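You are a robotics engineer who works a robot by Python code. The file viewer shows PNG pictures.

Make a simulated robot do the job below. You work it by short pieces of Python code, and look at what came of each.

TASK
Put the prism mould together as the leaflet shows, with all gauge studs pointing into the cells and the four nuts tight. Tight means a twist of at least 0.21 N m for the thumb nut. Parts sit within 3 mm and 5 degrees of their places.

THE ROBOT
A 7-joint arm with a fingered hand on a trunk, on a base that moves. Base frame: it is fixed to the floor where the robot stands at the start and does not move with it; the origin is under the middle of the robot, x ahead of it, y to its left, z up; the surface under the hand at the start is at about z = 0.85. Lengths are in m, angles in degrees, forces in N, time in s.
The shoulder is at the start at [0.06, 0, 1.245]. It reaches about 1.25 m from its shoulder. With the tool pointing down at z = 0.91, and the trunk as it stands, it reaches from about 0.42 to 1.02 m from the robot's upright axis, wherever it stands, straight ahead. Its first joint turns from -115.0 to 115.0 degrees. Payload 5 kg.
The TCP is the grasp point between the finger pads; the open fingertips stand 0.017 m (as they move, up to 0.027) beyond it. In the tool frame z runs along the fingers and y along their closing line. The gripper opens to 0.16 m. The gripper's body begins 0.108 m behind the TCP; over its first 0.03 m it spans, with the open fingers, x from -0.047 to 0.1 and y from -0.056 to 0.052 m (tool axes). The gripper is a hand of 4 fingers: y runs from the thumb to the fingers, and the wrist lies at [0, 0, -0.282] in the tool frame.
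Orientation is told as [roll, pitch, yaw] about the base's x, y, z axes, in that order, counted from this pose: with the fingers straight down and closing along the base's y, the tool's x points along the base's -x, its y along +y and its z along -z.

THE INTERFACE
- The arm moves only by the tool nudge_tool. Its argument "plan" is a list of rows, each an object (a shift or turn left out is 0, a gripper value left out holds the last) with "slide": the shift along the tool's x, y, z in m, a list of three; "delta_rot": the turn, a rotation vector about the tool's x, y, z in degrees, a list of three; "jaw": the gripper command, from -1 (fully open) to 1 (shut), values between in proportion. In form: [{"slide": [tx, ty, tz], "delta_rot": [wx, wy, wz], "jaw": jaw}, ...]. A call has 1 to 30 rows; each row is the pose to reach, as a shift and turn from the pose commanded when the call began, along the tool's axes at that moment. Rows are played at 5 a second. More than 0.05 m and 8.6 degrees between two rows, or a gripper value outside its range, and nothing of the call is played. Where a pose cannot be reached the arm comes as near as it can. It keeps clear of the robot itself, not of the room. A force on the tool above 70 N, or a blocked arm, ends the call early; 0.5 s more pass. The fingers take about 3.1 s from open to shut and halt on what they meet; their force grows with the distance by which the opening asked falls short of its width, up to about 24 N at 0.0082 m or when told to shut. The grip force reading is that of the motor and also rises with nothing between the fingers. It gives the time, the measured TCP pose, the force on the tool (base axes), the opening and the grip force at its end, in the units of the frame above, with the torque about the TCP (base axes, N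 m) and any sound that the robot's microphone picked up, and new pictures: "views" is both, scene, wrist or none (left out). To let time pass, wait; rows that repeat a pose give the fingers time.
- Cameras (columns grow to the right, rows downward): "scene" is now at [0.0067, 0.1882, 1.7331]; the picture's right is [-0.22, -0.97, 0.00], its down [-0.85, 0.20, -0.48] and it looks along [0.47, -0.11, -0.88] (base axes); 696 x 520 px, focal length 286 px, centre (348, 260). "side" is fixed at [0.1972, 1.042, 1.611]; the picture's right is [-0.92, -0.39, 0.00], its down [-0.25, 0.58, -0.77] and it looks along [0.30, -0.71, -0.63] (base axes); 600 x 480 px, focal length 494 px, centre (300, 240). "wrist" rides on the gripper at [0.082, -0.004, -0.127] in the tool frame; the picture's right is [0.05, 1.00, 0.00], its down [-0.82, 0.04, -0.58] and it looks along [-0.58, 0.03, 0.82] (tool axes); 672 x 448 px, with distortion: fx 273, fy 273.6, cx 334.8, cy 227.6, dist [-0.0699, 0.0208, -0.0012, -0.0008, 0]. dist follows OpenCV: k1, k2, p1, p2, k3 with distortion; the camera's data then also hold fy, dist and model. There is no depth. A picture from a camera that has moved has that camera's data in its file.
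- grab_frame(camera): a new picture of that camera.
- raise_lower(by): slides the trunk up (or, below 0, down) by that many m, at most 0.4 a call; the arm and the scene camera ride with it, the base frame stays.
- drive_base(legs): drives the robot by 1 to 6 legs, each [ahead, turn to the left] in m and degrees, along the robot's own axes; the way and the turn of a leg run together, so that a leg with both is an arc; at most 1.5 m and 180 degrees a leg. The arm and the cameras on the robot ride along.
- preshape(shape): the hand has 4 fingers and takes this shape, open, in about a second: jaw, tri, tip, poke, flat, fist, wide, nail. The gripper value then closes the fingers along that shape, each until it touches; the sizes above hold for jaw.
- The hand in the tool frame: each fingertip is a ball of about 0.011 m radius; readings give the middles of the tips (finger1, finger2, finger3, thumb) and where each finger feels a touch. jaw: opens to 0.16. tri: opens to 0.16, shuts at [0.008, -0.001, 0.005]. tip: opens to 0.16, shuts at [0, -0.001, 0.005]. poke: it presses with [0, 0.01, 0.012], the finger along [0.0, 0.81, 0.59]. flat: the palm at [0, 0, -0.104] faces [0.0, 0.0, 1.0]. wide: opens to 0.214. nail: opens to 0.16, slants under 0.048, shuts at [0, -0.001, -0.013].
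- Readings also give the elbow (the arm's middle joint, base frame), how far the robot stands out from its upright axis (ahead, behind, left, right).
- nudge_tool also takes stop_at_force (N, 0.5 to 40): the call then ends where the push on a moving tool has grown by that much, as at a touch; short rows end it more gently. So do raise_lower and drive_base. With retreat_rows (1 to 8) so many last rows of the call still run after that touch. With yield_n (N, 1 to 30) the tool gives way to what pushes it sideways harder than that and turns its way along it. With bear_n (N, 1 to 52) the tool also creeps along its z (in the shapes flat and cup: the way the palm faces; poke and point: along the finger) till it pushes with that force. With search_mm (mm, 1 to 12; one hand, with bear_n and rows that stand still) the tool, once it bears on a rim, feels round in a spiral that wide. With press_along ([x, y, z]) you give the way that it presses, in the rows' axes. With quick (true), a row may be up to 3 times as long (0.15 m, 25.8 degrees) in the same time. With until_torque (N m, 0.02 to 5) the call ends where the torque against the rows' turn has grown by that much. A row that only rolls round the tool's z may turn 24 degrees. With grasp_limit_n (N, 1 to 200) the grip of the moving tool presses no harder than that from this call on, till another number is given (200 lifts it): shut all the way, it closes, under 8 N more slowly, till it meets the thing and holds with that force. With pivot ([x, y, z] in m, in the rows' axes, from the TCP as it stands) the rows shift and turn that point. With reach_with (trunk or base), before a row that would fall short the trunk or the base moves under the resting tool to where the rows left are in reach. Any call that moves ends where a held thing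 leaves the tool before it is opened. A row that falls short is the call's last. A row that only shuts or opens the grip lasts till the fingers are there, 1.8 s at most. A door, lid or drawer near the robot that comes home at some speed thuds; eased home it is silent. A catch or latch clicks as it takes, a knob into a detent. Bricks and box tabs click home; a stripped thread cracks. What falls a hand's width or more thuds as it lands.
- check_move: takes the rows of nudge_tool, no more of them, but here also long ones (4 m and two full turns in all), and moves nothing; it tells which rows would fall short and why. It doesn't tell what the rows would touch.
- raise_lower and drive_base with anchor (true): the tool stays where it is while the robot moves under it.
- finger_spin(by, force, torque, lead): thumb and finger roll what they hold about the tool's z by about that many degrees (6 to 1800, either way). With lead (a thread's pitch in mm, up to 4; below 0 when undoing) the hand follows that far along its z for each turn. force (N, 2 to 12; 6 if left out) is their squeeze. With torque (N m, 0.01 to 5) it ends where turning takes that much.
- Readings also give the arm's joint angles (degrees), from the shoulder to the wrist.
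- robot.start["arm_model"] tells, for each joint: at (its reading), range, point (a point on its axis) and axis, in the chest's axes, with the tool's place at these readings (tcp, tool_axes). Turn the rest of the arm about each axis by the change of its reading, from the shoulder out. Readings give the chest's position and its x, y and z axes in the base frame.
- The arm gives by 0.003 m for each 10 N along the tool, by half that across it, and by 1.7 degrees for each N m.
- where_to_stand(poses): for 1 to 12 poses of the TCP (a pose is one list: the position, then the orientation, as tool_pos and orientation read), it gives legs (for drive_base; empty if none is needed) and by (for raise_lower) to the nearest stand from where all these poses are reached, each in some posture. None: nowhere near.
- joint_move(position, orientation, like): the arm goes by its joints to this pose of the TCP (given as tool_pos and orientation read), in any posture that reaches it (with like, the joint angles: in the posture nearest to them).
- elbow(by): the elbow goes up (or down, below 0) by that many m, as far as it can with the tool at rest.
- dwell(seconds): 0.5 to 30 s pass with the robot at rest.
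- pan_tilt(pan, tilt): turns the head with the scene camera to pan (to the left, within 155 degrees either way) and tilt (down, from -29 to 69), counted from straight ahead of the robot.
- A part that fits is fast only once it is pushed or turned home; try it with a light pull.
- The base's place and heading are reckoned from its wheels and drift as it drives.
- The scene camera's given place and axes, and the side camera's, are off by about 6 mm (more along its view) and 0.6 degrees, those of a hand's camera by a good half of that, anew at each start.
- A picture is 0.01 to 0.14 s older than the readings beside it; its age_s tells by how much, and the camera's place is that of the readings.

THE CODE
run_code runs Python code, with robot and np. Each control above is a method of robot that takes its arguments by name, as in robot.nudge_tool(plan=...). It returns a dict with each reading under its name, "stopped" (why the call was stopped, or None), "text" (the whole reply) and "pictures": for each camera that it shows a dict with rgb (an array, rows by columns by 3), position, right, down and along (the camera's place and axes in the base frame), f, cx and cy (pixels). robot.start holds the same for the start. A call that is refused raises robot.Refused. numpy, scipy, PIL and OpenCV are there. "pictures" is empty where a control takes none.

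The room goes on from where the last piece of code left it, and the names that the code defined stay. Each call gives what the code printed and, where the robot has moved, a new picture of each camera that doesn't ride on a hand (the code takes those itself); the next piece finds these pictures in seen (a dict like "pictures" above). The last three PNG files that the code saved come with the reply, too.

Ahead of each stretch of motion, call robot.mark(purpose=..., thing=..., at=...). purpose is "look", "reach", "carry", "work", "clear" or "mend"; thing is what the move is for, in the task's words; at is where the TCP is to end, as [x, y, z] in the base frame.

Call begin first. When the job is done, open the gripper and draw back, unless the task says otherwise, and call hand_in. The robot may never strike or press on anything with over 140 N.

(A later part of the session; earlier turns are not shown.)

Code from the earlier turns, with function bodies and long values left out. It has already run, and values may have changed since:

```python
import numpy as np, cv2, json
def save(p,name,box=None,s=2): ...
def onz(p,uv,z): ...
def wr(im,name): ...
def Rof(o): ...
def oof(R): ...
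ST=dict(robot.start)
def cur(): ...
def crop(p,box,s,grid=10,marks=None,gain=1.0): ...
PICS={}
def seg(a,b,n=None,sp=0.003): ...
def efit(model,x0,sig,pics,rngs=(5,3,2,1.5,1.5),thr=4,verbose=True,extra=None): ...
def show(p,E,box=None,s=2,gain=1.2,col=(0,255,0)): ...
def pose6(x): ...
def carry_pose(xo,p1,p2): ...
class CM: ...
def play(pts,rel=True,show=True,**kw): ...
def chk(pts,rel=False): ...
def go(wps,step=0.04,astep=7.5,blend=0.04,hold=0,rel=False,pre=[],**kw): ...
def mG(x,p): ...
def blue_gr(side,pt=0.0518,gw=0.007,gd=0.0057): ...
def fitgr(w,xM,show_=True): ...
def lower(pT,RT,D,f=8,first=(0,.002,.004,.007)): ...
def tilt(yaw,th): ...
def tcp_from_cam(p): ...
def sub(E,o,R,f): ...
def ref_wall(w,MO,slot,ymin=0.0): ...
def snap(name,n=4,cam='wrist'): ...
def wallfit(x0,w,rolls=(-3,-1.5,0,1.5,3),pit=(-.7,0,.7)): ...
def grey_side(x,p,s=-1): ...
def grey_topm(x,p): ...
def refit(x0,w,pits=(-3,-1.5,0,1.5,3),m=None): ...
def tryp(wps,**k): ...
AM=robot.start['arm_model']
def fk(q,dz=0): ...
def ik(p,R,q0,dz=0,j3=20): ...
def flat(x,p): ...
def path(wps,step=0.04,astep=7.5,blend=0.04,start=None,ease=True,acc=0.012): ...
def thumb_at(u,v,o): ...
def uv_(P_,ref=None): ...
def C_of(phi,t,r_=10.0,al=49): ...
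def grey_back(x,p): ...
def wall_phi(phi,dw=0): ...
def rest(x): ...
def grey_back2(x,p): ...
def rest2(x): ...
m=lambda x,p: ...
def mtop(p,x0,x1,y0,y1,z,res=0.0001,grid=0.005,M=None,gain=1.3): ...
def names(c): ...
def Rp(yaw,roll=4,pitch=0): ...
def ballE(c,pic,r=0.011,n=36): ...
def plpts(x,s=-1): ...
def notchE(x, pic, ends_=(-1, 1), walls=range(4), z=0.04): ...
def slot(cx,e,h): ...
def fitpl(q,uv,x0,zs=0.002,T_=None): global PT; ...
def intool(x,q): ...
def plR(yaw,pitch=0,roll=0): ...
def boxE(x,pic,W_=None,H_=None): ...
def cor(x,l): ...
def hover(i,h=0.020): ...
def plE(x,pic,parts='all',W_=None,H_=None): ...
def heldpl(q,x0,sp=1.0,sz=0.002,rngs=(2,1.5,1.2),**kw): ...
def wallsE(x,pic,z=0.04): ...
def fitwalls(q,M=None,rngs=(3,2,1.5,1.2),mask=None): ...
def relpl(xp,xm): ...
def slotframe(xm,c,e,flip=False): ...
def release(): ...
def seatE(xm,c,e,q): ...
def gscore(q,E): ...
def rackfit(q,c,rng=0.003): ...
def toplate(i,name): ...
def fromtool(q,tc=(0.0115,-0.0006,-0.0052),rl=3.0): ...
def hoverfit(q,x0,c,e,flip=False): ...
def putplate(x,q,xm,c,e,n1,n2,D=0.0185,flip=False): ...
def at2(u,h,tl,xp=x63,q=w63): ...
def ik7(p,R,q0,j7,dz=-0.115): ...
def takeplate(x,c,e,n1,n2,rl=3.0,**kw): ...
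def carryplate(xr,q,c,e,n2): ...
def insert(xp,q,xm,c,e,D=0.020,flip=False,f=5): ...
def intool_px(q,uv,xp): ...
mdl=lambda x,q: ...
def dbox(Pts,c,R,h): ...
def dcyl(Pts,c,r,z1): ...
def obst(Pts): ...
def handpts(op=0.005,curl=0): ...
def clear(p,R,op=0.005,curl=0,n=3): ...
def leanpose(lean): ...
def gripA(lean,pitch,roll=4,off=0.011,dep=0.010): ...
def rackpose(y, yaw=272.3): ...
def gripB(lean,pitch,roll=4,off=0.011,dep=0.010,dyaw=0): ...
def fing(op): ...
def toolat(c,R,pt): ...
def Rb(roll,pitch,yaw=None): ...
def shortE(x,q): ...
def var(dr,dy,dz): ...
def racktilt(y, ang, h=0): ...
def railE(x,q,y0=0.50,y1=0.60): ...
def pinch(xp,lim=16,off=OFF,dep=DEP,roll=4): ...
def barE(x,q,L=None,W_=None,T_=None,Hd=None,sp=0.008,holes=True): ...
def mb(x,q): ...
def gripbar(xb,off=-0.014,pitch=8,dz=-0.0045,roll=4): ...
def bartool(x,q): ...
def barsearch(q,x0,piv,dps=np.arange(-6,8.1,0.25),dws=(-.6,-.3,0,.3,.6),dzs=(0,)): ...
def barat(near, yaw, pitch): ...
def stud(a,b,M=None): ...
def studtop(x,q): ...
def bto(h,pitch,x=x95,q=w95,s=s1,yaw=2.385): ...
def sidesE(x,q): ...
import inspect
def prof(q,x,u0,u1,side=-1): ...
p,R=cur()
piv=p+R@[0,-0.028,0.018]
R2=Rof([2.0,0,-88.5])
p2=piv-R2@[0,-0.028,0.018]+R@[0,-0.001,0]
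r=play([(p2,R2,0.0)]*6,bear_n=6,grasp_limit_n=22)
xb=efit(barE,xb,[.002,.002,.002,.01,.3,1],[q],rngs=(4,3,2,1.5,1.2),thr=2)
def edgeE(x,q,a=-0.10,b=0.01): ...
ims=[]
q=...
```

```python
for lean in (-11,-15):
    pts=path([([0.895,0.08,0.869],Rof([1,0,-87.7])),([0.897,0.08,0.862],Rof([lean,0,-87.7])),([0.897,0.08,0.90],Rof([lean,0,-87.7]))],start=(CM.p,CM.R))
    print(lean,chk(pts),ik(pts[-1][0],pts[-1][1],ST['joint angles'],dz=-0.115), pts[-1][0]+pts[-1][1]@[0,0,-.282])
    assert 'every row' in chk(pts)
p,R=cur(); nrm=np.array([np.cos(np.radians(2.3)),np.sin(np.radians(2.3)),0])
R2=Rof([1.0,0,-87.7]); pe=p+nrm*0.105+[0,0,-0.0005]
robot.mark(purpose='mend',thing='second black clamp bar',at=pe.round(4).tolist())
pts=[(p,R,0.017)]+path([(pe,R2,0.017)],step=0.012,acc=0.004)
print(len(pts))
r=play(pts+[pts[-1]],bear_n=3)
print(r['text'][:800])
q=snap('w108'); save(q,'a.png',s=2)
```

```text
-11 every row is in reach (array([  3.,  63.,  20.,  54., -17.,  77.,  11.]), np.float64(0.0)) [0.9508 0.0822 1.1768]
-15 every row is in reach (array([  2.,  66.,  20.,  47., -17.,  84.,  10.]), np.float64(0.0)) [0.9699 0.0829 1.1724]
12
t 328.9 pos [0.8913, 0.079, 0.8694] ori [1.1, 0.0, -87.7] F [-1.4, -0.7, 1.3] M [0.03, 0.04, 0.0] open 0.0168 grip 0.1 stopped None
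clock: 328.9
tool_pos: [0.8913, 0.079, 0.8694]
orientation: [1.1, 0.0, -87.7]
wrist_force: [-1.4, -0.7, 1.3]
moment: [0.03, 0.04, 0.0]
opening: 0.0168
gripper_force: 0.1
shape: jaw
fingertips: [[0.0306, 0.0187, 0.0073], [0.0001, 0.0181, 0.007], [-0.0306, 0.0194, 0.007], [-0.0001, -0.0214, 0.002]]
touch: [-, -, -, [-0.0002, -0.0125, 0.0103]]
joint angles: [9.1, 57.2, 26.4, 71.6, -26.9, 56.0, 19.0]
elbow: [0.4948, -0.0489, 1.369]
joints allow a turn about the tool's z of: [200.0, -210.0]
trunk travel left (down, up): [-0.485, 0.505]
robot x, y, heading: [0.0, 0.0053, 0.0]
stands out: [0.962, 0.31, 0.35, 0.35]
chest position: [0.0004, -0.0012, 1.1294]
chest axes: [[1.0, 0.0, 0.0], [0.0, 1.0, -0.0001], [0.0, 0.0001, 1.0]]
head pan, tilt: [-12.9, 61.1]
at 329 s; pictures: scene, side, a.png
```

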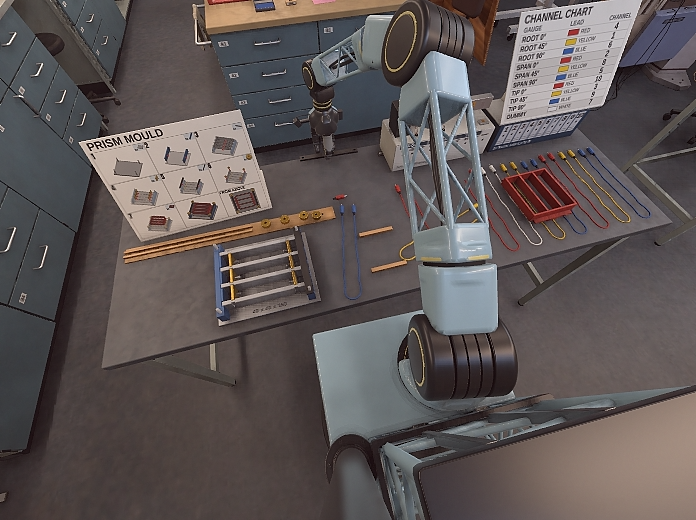

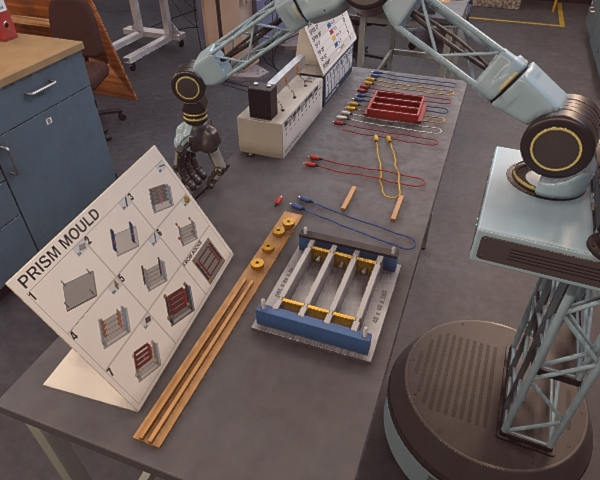

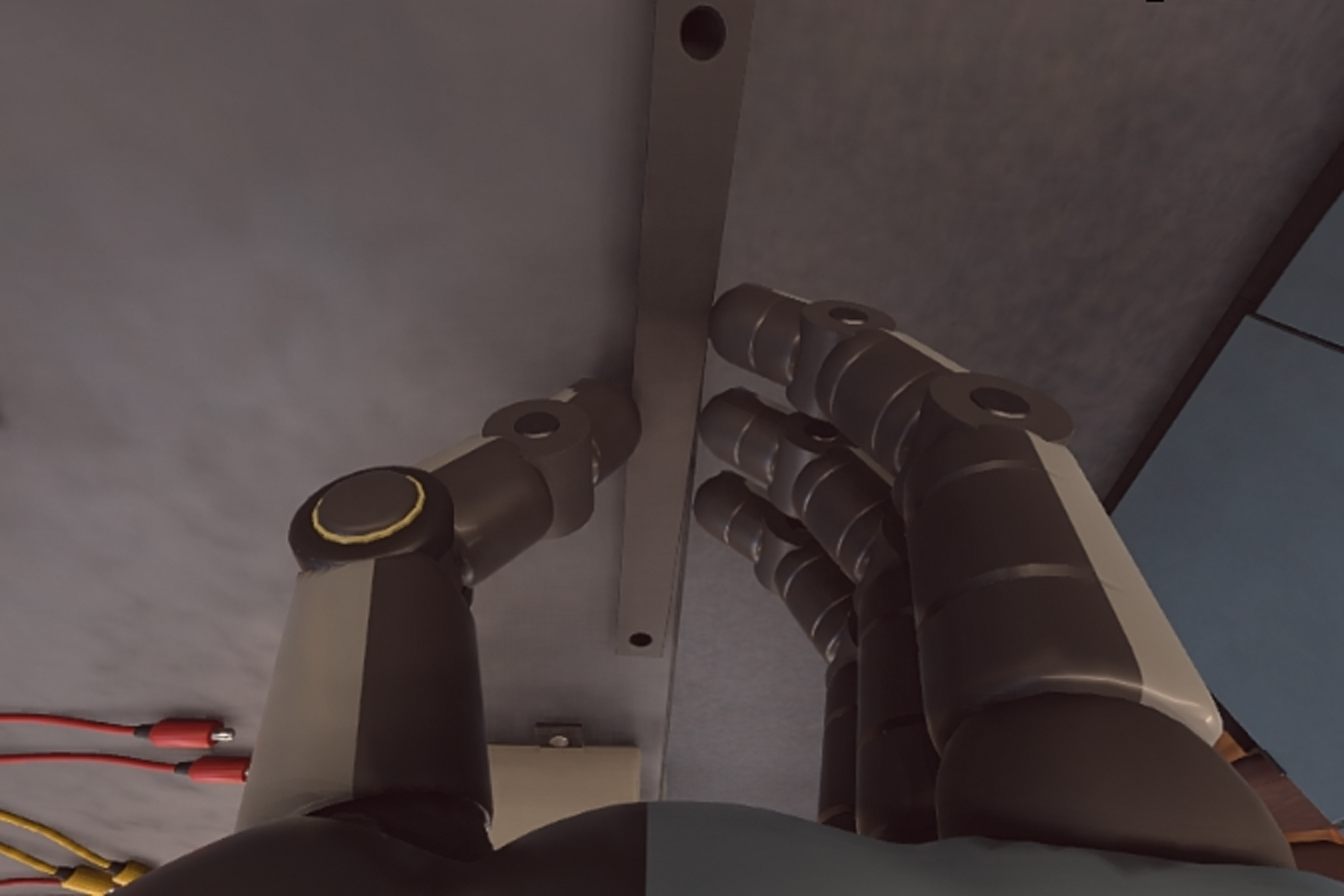

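```python
q=PICS['w108']
xb=efit(barE,[0.890,0.070,0.858,0,0,-91],[.003,.003,.001,.01,.01,2],[q],rngs=(5,3,2,1.5,1.2),thr=2); bartool(xb,q)
xe=efit(lambda x,q:edgeE(x,q,0.06,0.25),[0.901,-87.7],[.003,.05],[q],rngs=(3,2,1.5),thr=2)
im=show(q,np.vstack([barE(xb,q,sp=0.015),edgeE(xe,q,-0.12,0.3)]),(280,0,420,410),s=3,gain=1.6)
wr(np.hstack([im,crop(q,(280,0,420,410),3,gain=1.6)]),'a.png')
wr(crop(q,(300,200,370,410),6,gain=1.4),'b.png')
po,Ro=pose6(xb); e0=np.array([xe[0],0.07,0.85])
print('overhang of outer side at',[(u,round(float((po+Ro@[u,0.01,0]-e0)@nrm)*1000,1)) for u in (-0.11,-0.04,-0.01,0.02,0.11)],'COM',(po-e0)@nrm)
print((q['tips']@q['Rt'].T+q['tcp']).round(4),((q['tips']@q['Rt'].T+q['tcp'])-e0)@nrm)
```

```text
fit [  0.889    0.0701   0.8577  -0.      -0.0002 -90.0812] 
 sd [0.0001 0.0001 0.0001 0.01   0.01   0.0401] n 86 med 0.24 inl 0.83
tips in bar [[-10.1, 21.3, 3.9], [-8.2, -18.2, 8.1]] bar rot in tool [-1.27 -0.07 -2.54]
fit [  0.9011 -87.6915] 
 sd [0.0001 0.0461] n 28 med 0.16 inl 0.93
overhang of outer side at [(-0.11, 2.5), (-0.04, -0.4), (-0.01, -1.7), (0.02, -2.9), (0.11, -6.7)] COM -0.012071279123279204
[[0.9096 0.1107 0.8613]
 [0.9103 0.0802 0.8616]
 [0.9129 0.0496 0.8616]
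 [0.8708 0.0783 0.8657]] [ 0.0102  0.0097  0.011  -0.0299]
at 329 s; pictures: a.png, b.png
```

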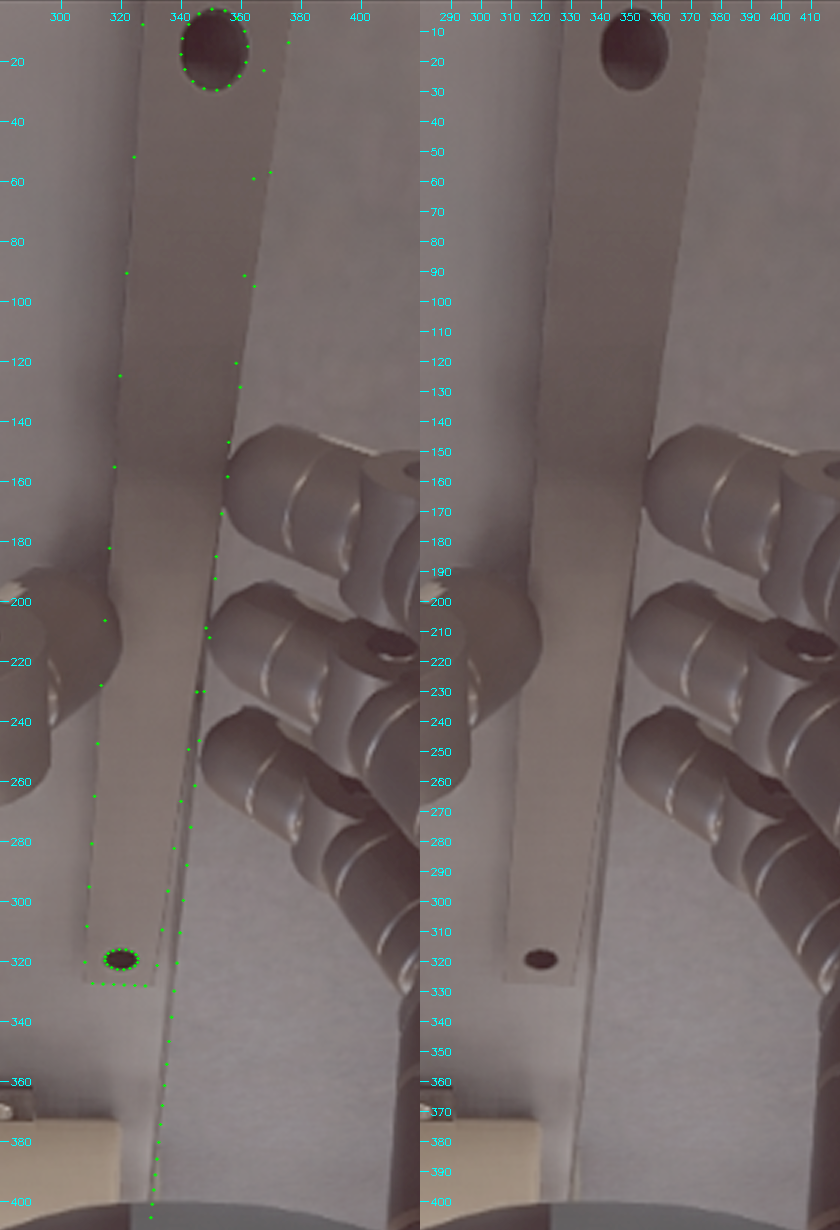

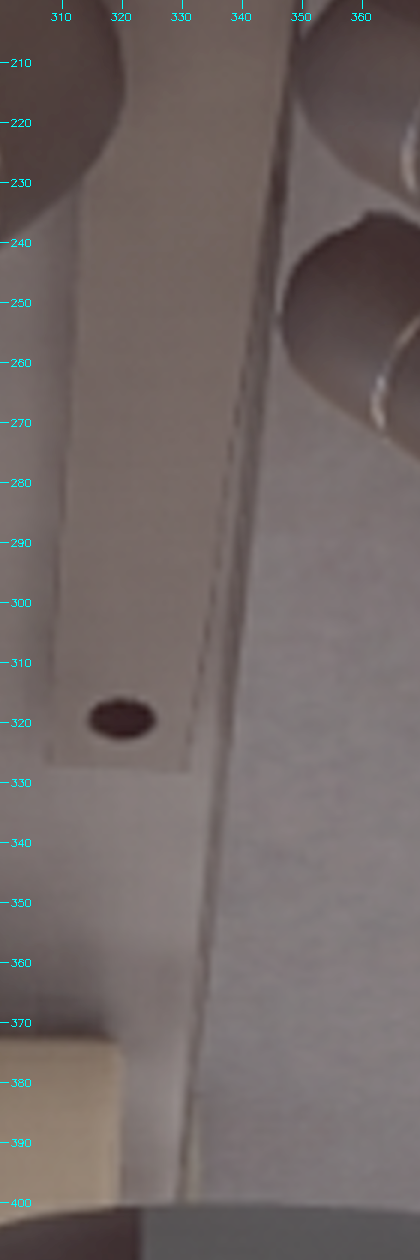

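```python
p,R=cur()
TH0=np.array([0,-0.0213,0.0035]); TH1=np.array([0,-0.0243,0.004])
t0=p+R@TH0
t1=t0+nrm*(-0.028-(t0-e0)@nrm); t1[2]=0.8577+0.0058
print(t0,t1)
pts=[]
for s in (0.06,0.2,0.4,0.6,0.8,0.94,1,1):
    Rr=Rof([1.1+(-16-1.1)*s,0,-87.9]); s2=min(1,s*2.5)
    pts.append((t0+(t1-t0)*s-Rr@(TH0+(TH1-TH0)*s2),Rr,0.023))
print(chk(pts,True))
r=play(pts,stop_at_force=10)
print(r['text'][:700])
q=snap('w109'); save(q,'a.png',s=2)
xb=efit(barE,xb+[0.004,0,0,0,0,0],[.003,.003,.001,.01,.01,2],[q],rngs=(5,3,2,1.5,1.2),thr=2); bartool(xb,q)
xe=efit(lambda x,q:edgeE(x,q,0.13,0.25),[0.901,-87.7],[.003,.05],[q],rngs=(3,2,1.5),thr=2)
wr(show(q,np.vstack([barE(xb,q,sp=0.015),edgeE(xe,q,-0.12,0.3)]),(260,0,420,410),s=3,gain=1.6),'b.png')
po,Ro=pose6(xb); e0=np.array([xe[0],0.07,0.85])
print('overhang of outer side at',[(u,round(float((po+Ro@[u,0.01,0]-e0)@nrm)*1000,1)) for u in (-0.11,-0.04,-0.01,0.02,0.11)],'COM',(po-e0)@nrm)
```

```text
[0.8709 0.0784 0.8642] [0.8727 0.0785 0.8635]
every row is in reach
t 331.0 pos [0.8966, 0.0788, 0.8615] ori [-16.1, -0.2, -87.9] F [-0.5, 0.0, 0.8] M [-0.02, 0.0, 0.0] open 0.023 grip 0.1 stopped None
clock: 331.0
tool_pos: [0.8966, 0.0788, 0.8615]
orientation: [-16.1, -0.2, -87.9]
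wrist_force: [-0.5, 0.0, 0.8]
moment: [-0.02, 0.0, 0.0]
opening: 0.023
gripper_force: 0.1
shape: jaw
fingertips: [[0.0303, 0.0233, 0.0077], [-0.0002, 0.0211, 0.0066], [-0.0301, 0.0224, 0.0068], [-0.0001, -0.0242, 0.0038]]
touch: [-, -, -, [-0.0003, -0.0128, 0.007]]
joint angles: [4.2, 70.1, 26.1, 45.5, -23.0, 84.5, 12.5]
elbow: [0.5415, -0.0164, 1.2639]
joints allow a turn about the tool's z of: [170.0, -190.0]
trunk travel left (down, up): [-0.485, 0.505]
robot x, y, heading: [0.0, 0.0053, 0.0]
stands out: [1.032, 0.31, 0.35, 0.35]
chest position: [0.0005, -0.0012, 1.1294]
chest axes: [[1.0, 0.0, 0.0], [0.0, 1
fit [  0.8921   0.069    0.8584   0.0001  -0.0008 -90.4658] 
 sd [0.0001 0.0001 0.0001 0.01   0.01   0.0319] n 106 med 0.16 inl 0.92
tips in bar [[-9.9, 23.8, -9.6], [-8.1, -18.9, 5.7]] bar rot in tool [16.06  0.97 -2.45]
fit [  0.8998 -87.7137] 
 sd [0.0002 0.0487] n 30 med 0.23 inl 0.8
overhang of outer side at [(-0.11, 7.5), (-0.04, 4.1), (-0.01, 2.7), (0.02, 1.2), (0.11, -3.1)] COM -0.007787908404366564
at 331 s; pictures: scene, side, a.png, b.png
```

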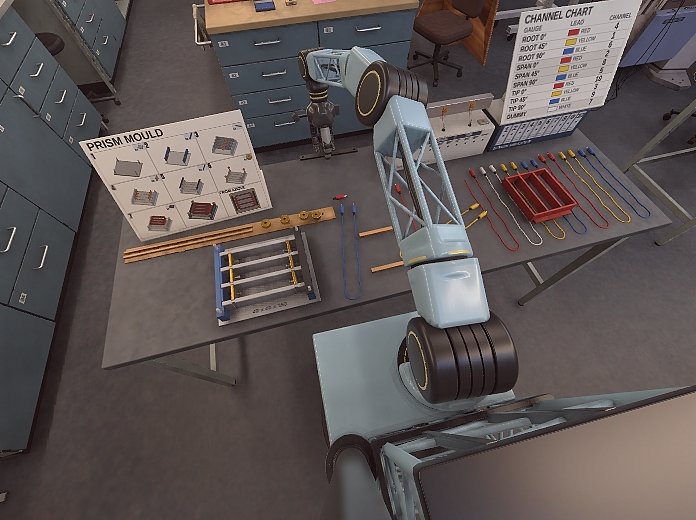

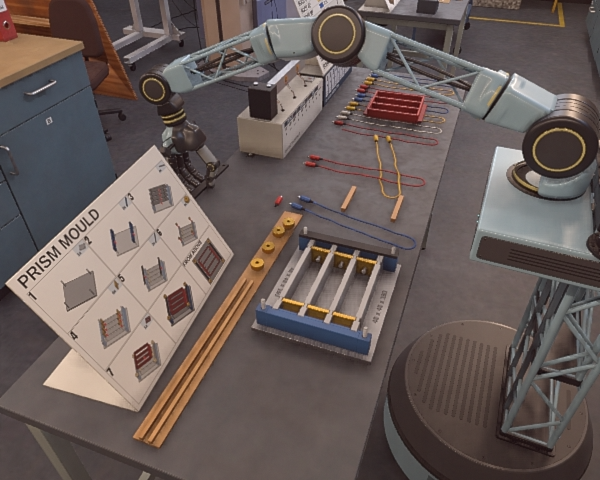

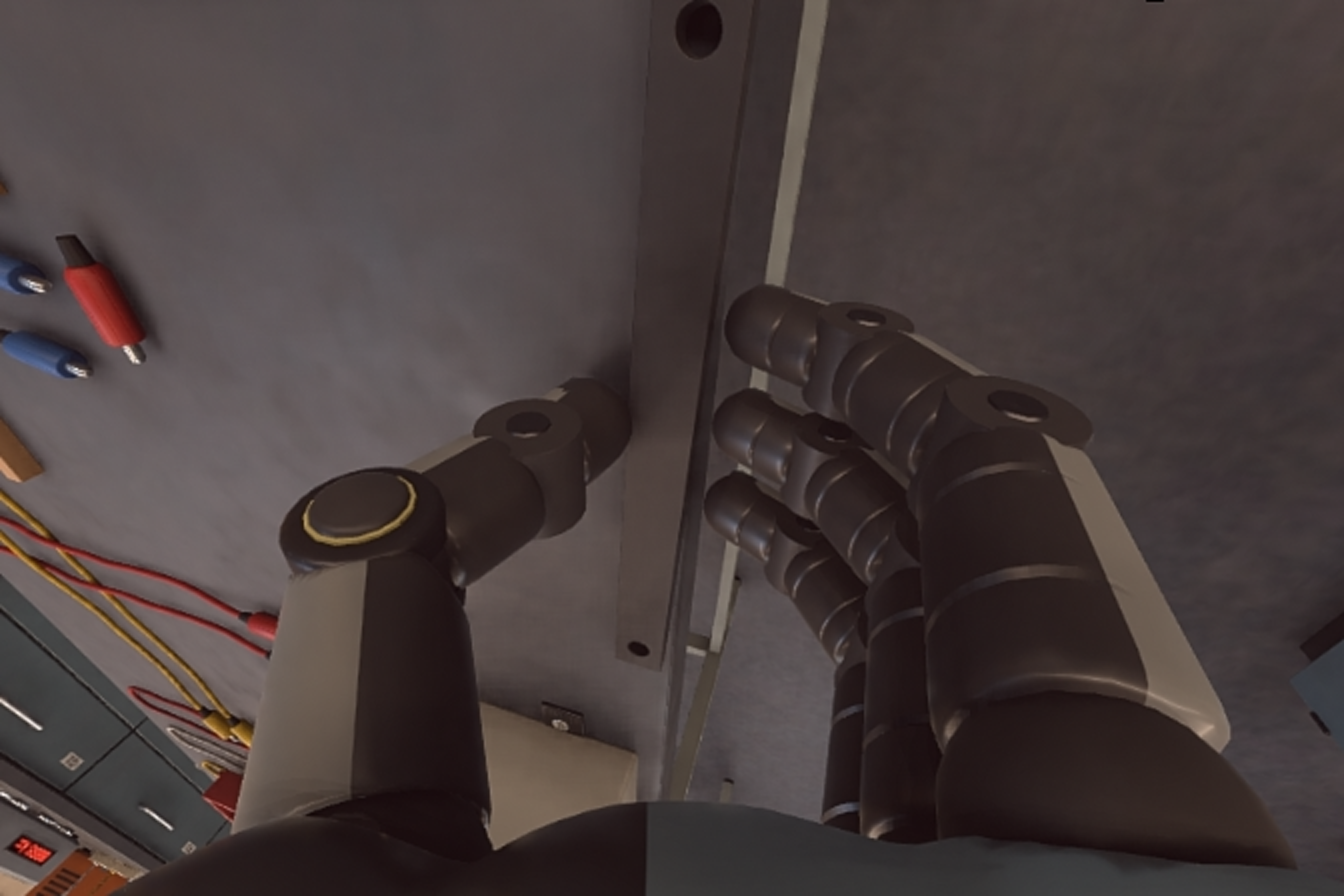

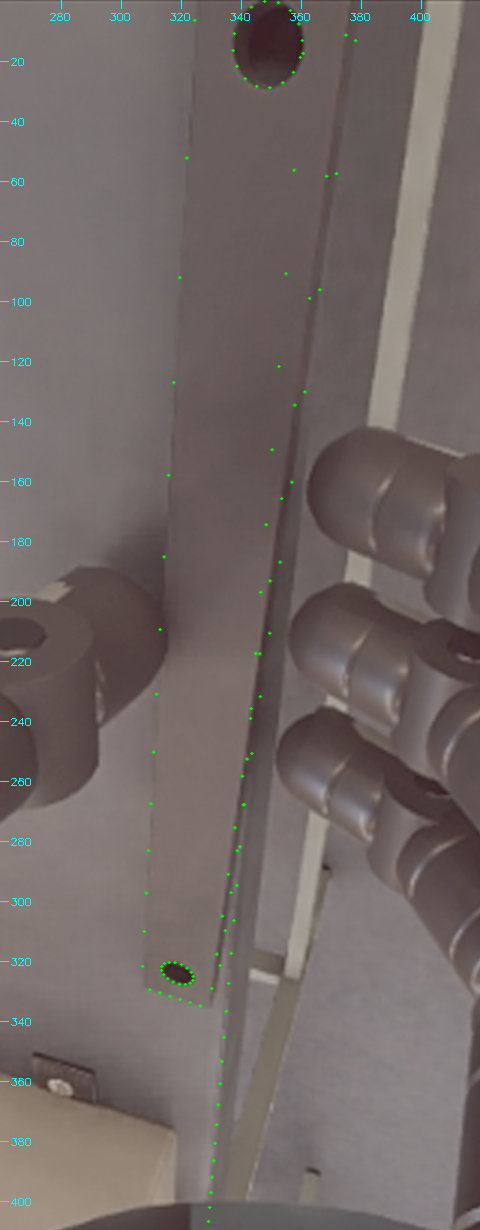

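```python
p,R=cur()
r=play([(p,R,0.0)]*2,grasp_limit_n=22)
print(r['text'][:700])
q=snap('w110'); save(q,'a.png',s=2)
xb=efit(barE,xb+[0.002,0,0,0,0,2],[.003,.003,.002,3,1,2],[q],rngs=(5,3,2,1.5,1.2),thr=2); bartool(xb,q)
wr(show(q,barE(xb,q,sp=0.015),(260,0,420,410),s=3,gain=1.6),'b.png')
```

```text
t 332.6 pos [0.8967, 0.079, 0.8614] ori [-16.0, -0.2, -87.9] F [2.4, 0.3, 0.4] M [0.0, -0.08, 0.02] open 0.0146 grip 22.2 stopped None
clock: 332.6
tool_pos: [0.8967, 0.079, 0.8614]
orientation: [-16.0, -0.2, -87.9]
wrist_force: [2.4, 0.3, 0.4]
mean force: [1.25, -0.21, 0.8]
moment: [0.0, -0.08, 0.02]
opening: 0.0146
gripper_force: 22.2
shape: jaw
fingertips: [[0.0301, 0.017, 0.0073], [0.0, 0.0154, 0.0063], [-0.0301, 0.0149, 0.0055], [-0.0005, -0.022, 0.0037]]
touch: [[0.0302, 0.0089, 0.0085], [0.0001, 0.0076, 0.0087], [-0.03, 0.0077, 0.0093], [0.0005, -0.0134, 0.0069]]
joint angles: [4.3, 70.0, 26.1, 45.7, -23.0, 84.3, 12.5]
elbow: [0.5395, -0.0143, 1.2683]
joints allow a turn about the tool's z of: [170.0, -190.0]
trunk travel left (down, up): [-0.485, 0.505]
robot x, y, heading: [0.0, 0.0053, 0.0]
stands out: [1.031, 0.3
fit [  0.8924   0.0686   0.8595   0.9453  -0.2415 -88.8351] 
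 sd [0.0001 0.0001 0.0003 0.6575 0.1996 0.0626] n 94 med 0.15 inl 0.91
tips in bar [[-9.3, 18.5, -7.6], [-8.2, -16.5, 5.8]] bar rot in tool [16.91  0.39 -1.01]
at 333 s; pictures: scene, side, a.png, b.png
```

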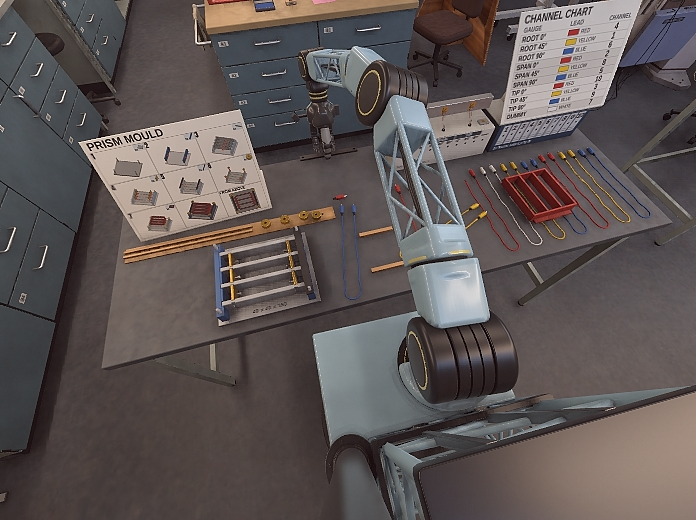

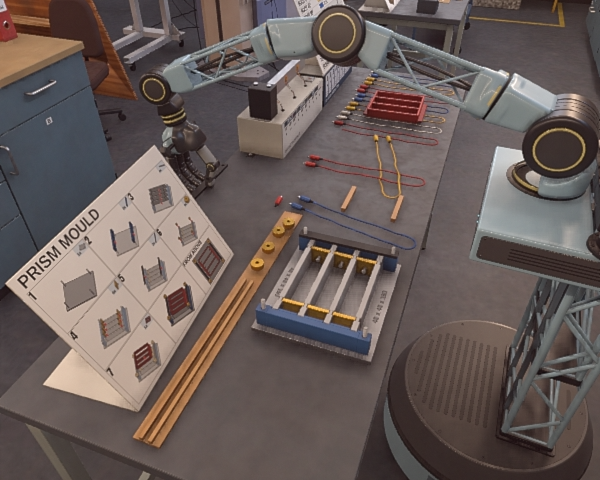

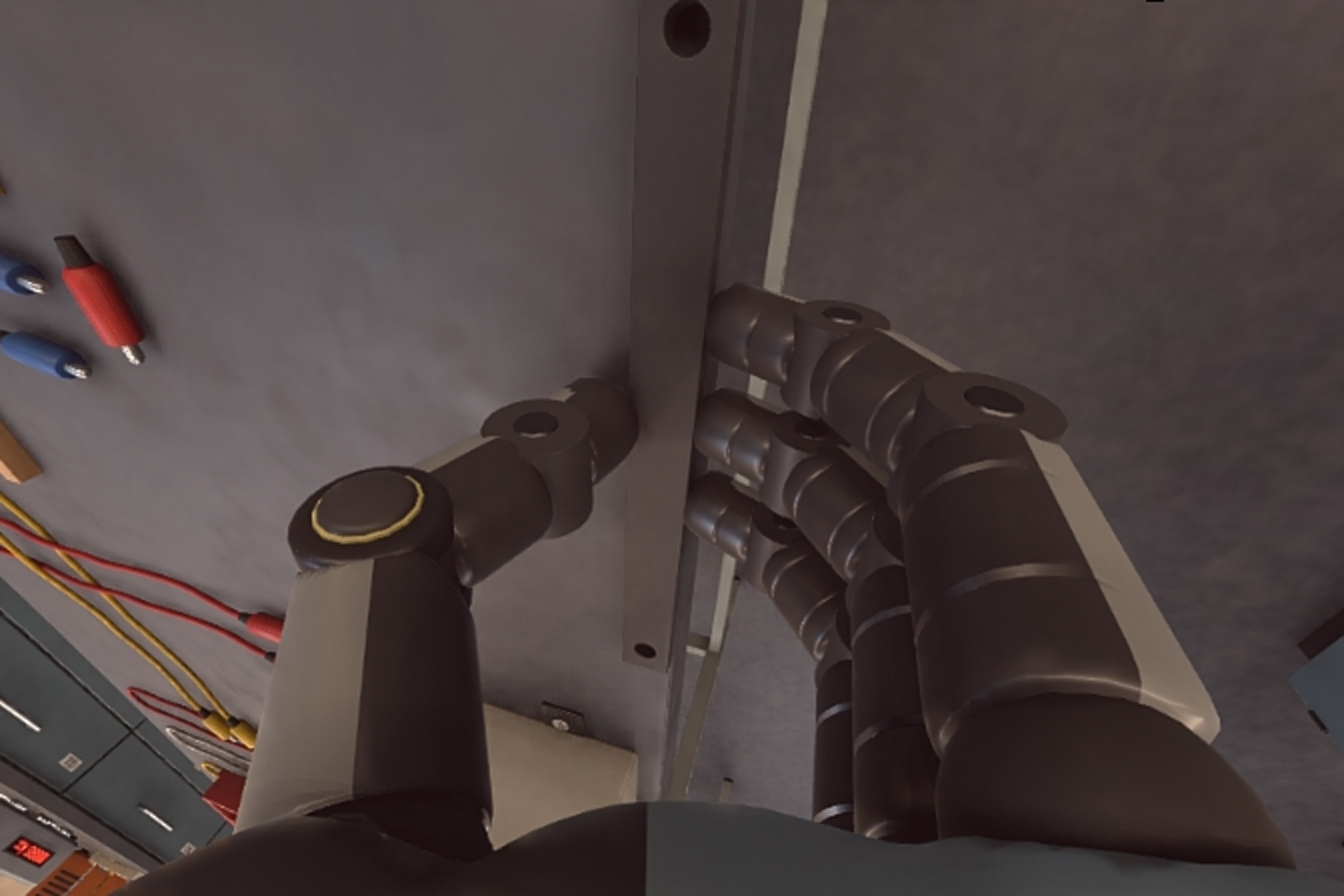

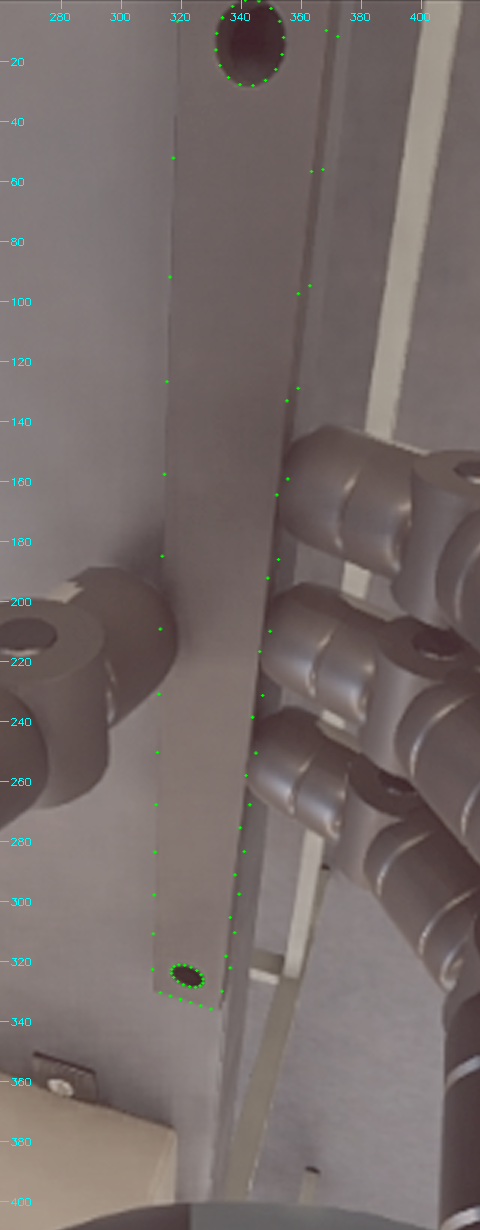

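```python
robot.mark(purpose='carry',thing='second black clamp bar',at=[0.409,0.468,0.915])
p,R=cur()
r=go([(p+[0.001,0,0.024],R),(p+[-0.04,0,0.045],R)],step=0.016,blend=0.008,rel=True,hold=1)
print(r['text'][:700])
q=snap('w111'); save(q,'a.png',s=2)
x0=carry_pose(xb,PICS['w110'],q) if len(inspect.signature(carry_pose).parameters)>=3 else None
```

```text
t 333.9 pos [0.8891, 0.08, 0.8883] ori [-16.2, -0.3, -87.8] F [0.8, -0.8, -0.5] M [0.01, 0.01, -0.02] open 0.0 grip 0.1 stopped stopped in row 5: the held thing left the tool; the commanded pose is now the measured one
clock: 333.9
tool_pos: [0.8891, 0.08, 0.8883]
orientation: [-16.2, -0.3, -87.8]
wrist_force: [0.8, -0.8, -0.5]
moment: [0.01, 0.01, -0.02]
opening: 0.0
gripper_force: 0.1
shape: jaw
fingertips: [[0.0301, 0.0067, 0.0064], [0.0001, 0.0092, 0.006], [-0.0294, 0.0071, 0.0059], [-0.0001, -0.0135, 0.0037]]
joint angles: [4.6, 67.1, 26.0, 48.3, -22.1, 84.8, 12.9]
elbow: [0.5339, -0.0184, 1.2856]
joints allow a turn about the tool's z of: [180.0, -200.0]
trunk travel left (down, up): [-0.485, 0.505]
robot x, y, heading: [0.0002, 0.0053, 0.0]
stands out: [1.024, 0.31, 0.35, 0.35]
chest position: [0.0007, -0.0012, 1.1294]
chest axes: [[1.0, 0.0, -0.0001], [0.0, 1.0, -0.0001], [0.0001, 0.0001, 1.0]]
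hea
at 334 s; pictures: scene, side, a.png
```

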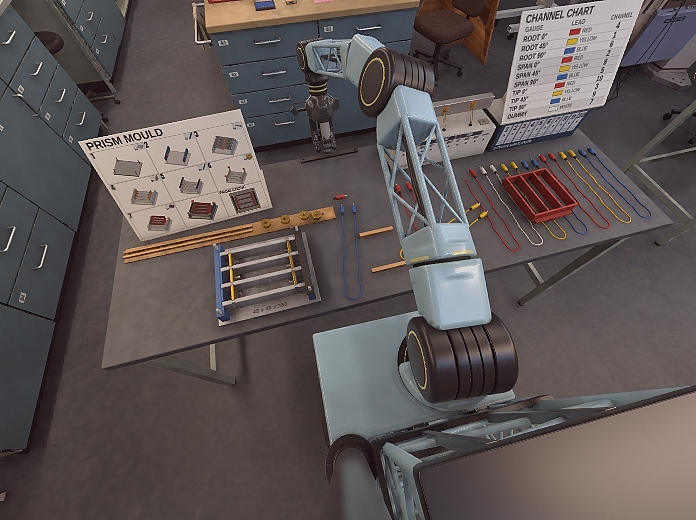

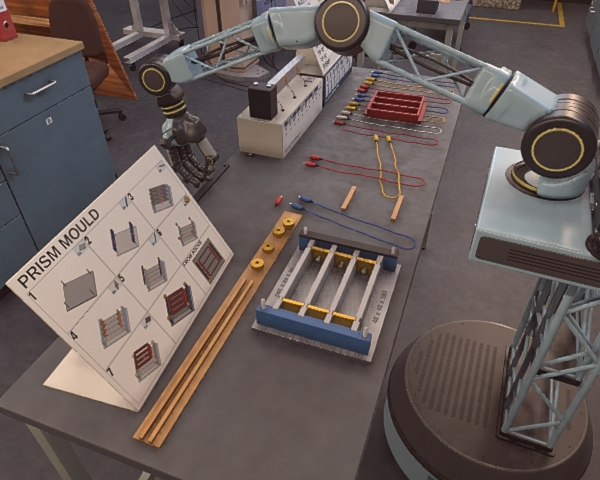

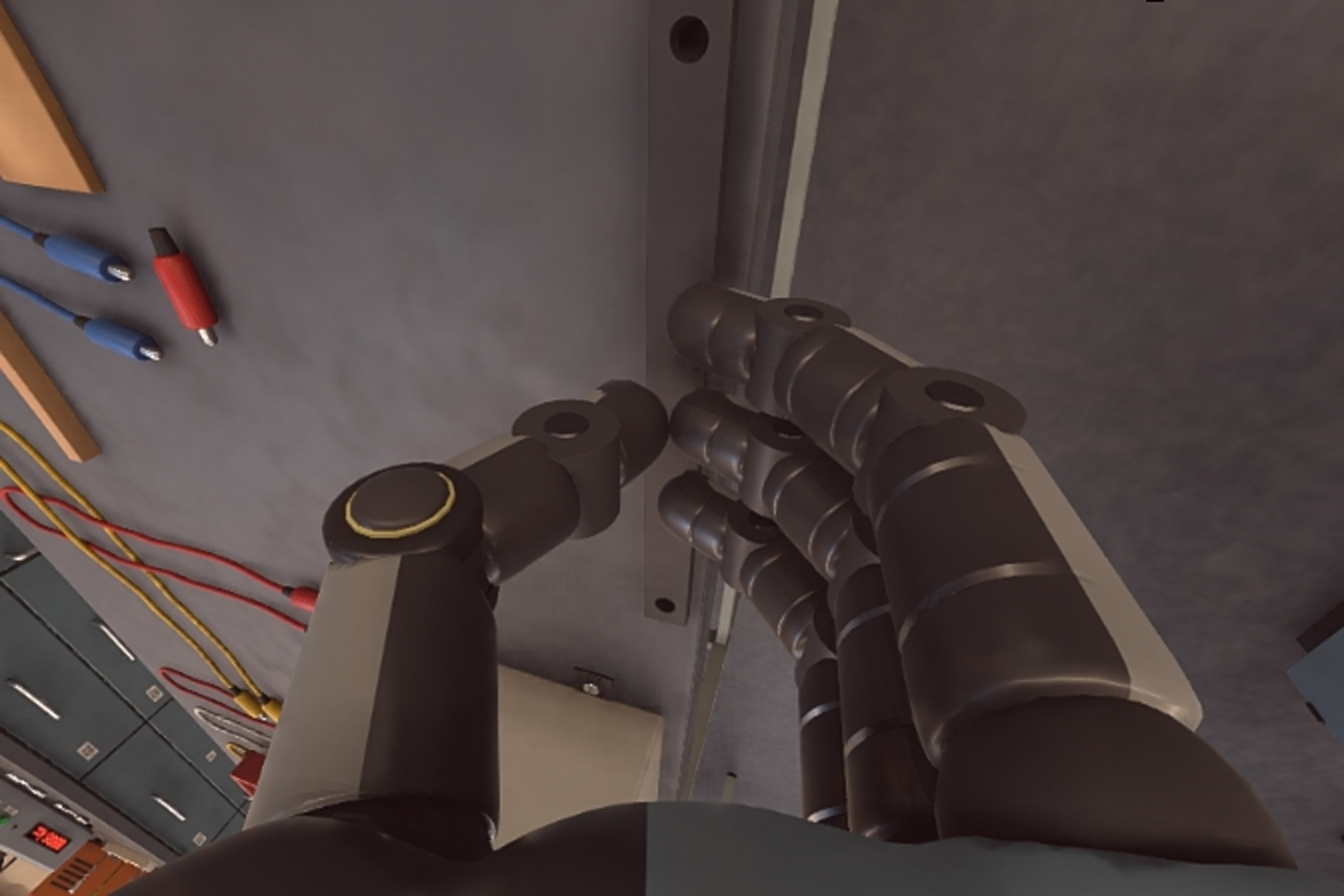

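```python
q=snap('w112')
best=max(([x,y,0.858,0,0,w] for x in np.arange(0.872,0.89,0.001) for y in (0.066,0.069,0.072) for w in np.arange(-90,-84,0.5)),key=lambda x:gscore(q,barE(np.array(x),q,sp=0.02)))
xb=efit(barE,best,[.003,.003,.001,.01,.01,2],[q],rngs=(3,2,1.5,1.2),thr=2); bartool(xb,q)
xe=efit(lambda x,q:edgeE(x,q,-0.1,-0.03),[0.9005,-87.7],[.003,.05],[q],rngs=(2,1.5),thr=2)
wr(show(q,np.vstack([barE(xb,q,sp=0.015),edgeE(xe,q,-0.12,0.3)]),(280,0,440,410),s=3,gain=1.6),'b.png')
e0=np.array([0.9005,0.07,0.85]); po,Ro=pose6(xb); print('COM',(po-e0)@nrm)
```

```text
fit [  0.8854   0.0654   0.8587  -0.      -0.0003 -89.1408] 
 sd [0.0001 0.0002 0.0002 0.01   0.01   0.0463] n 71 med 0.32 inl 0.75
tips in bar [[-14.0, 12.0, 22.3], [-13.3, -9.1, 30.9]] bar rot in tool [16.18  0.79 -1.24]
fit [  0.8998 -87.7048] 
 sd [0.0001 0.0484] n 26 med 0.09 inl 1.0
COM -0.015229108434796065
at 334 s; pictures: b.png
```

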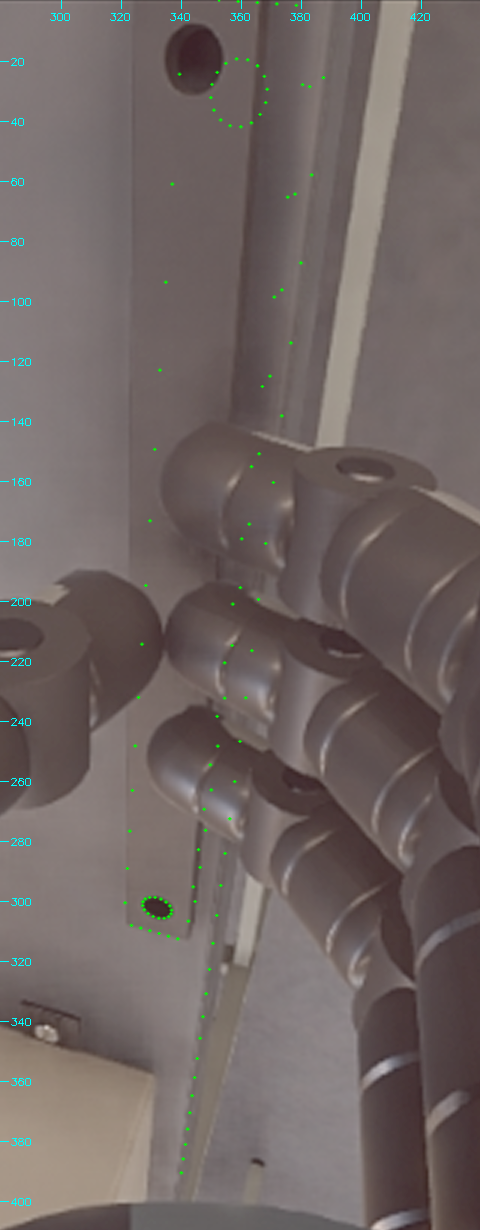

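```python
def barholes(q,uvn,uvf,z=0.858):
    a=onz(q,np.array(uvn,float),z); b=onz(q,np.array(uvf,float),z); d=b-a
    print('hole distance',np.linalg.norm(d).round(4))
    return np.r_[(a+b)/2,0,0,np.degrees(np.arctan2(d[1],d[0]))]
xb=efit(barE,barholes(q,(344,20),(332,302)),[.003,.003,.001,.01,.01,2],[q],rngs=(2,1.5,1.2),thr=2); bartool(xb,q)
wr(show(q,barE(xb,q,sp=0.015),(280,0,440,330),s=3,gain=1.6),'b.png')
po,Ro=pose6(xb); print('COM',(po-e0)@nrm)
```

```text
hole distance 0.2045
fit [  0.8818   0.0662   0.8594  -0.       0.0001 -86.8837] 
 sd [0.0001 0.0002 0.0002 0.01   0.01   0.039 ] n 86 med 0.16 inl 0.9
tips in bar [[-12.5, 16.1, 21.6], [-12.7, -5.0, 30.2]] bar rot in tool [16.19  0.16  0.93]
COM -0.018825514998081317
at 334 s; pictures: b.png
```

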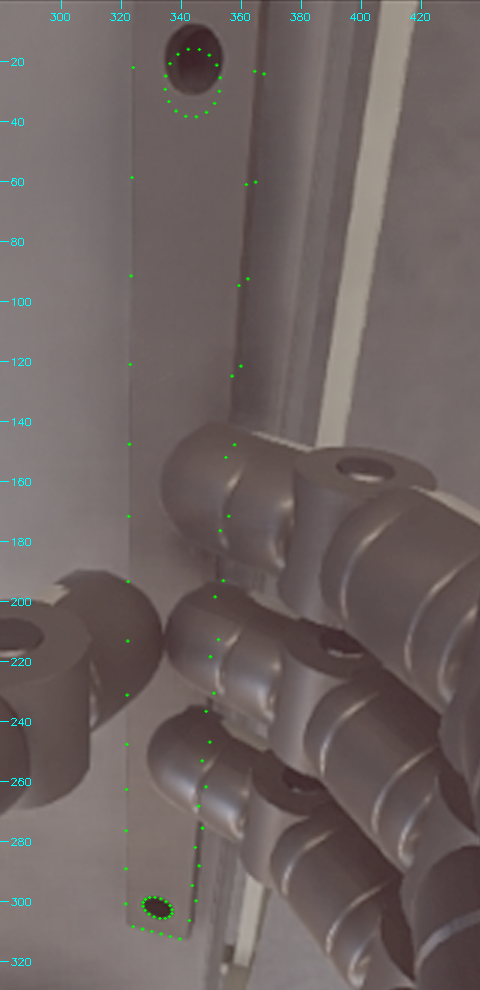

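```python
xb=efit(barE,barholes(q,(344,20),(332,302),0.861),[.003,.003,.003,1,.6,2],[q],rngs=(3,2,1.5,1.2),thr=2); bartool(xb,q)
wr(show(q,barE(xb,q,sp=0.015),(280,0,440,330),s=3,gain=1.6),'b.png')
po,Ro=pose6(xb); print('COM',(po-e0)@nrm, q['tcp'],q['tcp_read'],oof(q['Rt']))
q2=snap('sd112',cam='side'); wr(show(q2,barE(xb,q2,sp=0.03),(160,130,260,230),s=8,gain=1.5),'c.png')
```

```text
hole distance 0.2006
fit [  0.8822   0.0693   0.8617   0.1963  -0.0043 -86.8647] 
 sd [0.0001 0.0001 0.0004 0.6319 0.2369 0.072 ] n 100 med 0.14 inl 0.92
tips in bar [[-9.5, 15.6, 19.3], [-9.7, -5.5, 27.9]] bar rot in tool [16.39  0.15  0.95]
COM -0.018274343895826318 [0.8901 0.0793 0.8894] [0.8901 0.0793 0.8894] [-16.1896  -0.4116 -87.7315]
at 334 s; pictures: b.png, c.png
```

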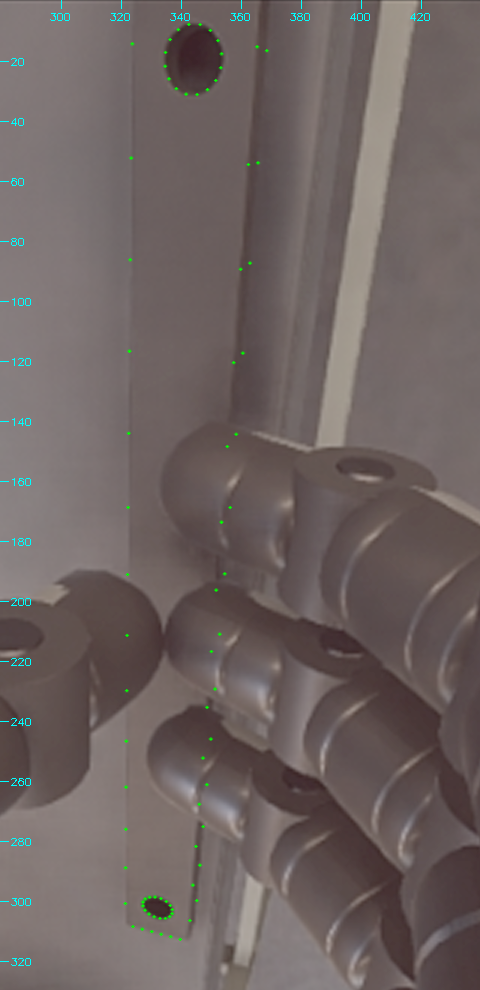

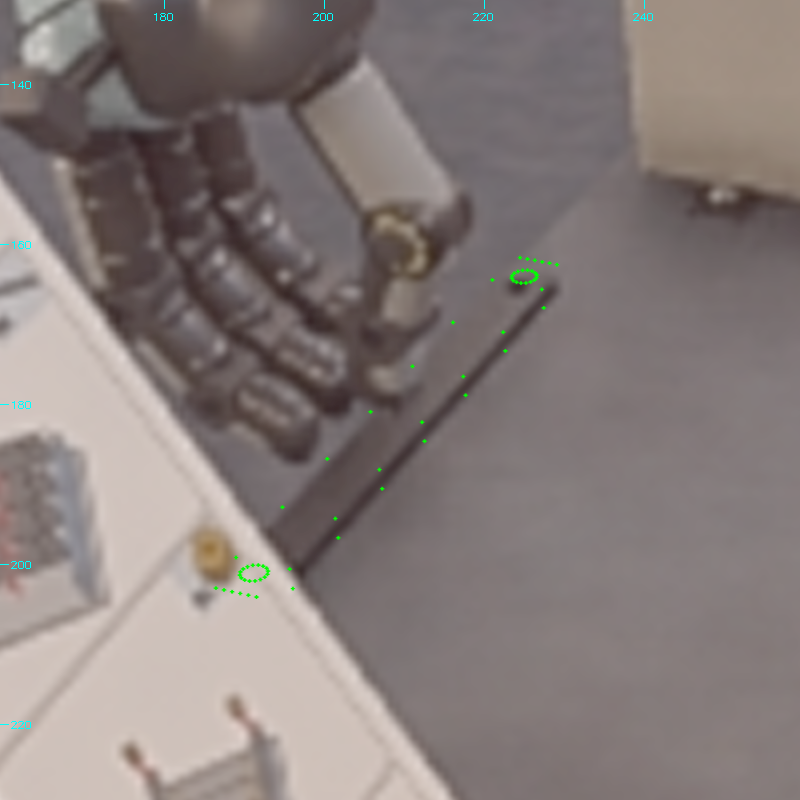

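```python
Rc_=Rof([1.0,0,xb[5]]); pc_=po+[0,0,0.013]-Rc_@[0,-0.0012,0]
robot.mark(purpose='mend',thing='second black clamp bar',at=pc_.round(4).tolist())
p,R=cur()
pts=path([(pc_+[0.002,0.002,0.013],Rof([-4,0,xb[5]]),0.028),(pc_,Rc_,0.028)],step=0.012,astep=5,blend=0.008)
print(len(pts),chk(pts,True))
r=play(pts+[pts[-1]],stop_at_force=8)
q=snap('w113'); save(q,'a.png',s=2)
xb=efit(barE,xb-[0,0,0.002,0,0,0],[.003,.003,.003,.5,.5,2],[q],rngs=(5,3,2,1.5,1.2),thr=2); bartool(xb,q)
wr(show(q,barE(xb,q,sp=0.015),(280,0,440,350),s=3,gain=1.6),'b.png')
```

```text
5 every row is in reach
t 335.9 pos [0.8822, 0.0695, 0.8744] ori [1.1, 0.2, -86.7] F [0.7, -0.2, -0.1] M [-0.01, -0.01, 0.0] open 0.0274 grip 0.0 stopped None
fit [  0.8827   0.0646   0.8541   0.2056  -0.1838 -86.8811] 
 sd [0.0001 0.0013 0.0008 0.4881 0.3568 0.0511] n 70 med 0.23 inl 0.94
tips in bar [[-5.2, 25.5, 15.4], [-5.1, -27.0, 16.4]] bar rot in tool [-0.85 -0.39 -0.12]
at 336 s; pictures: scene, side, a.png, b.png
```

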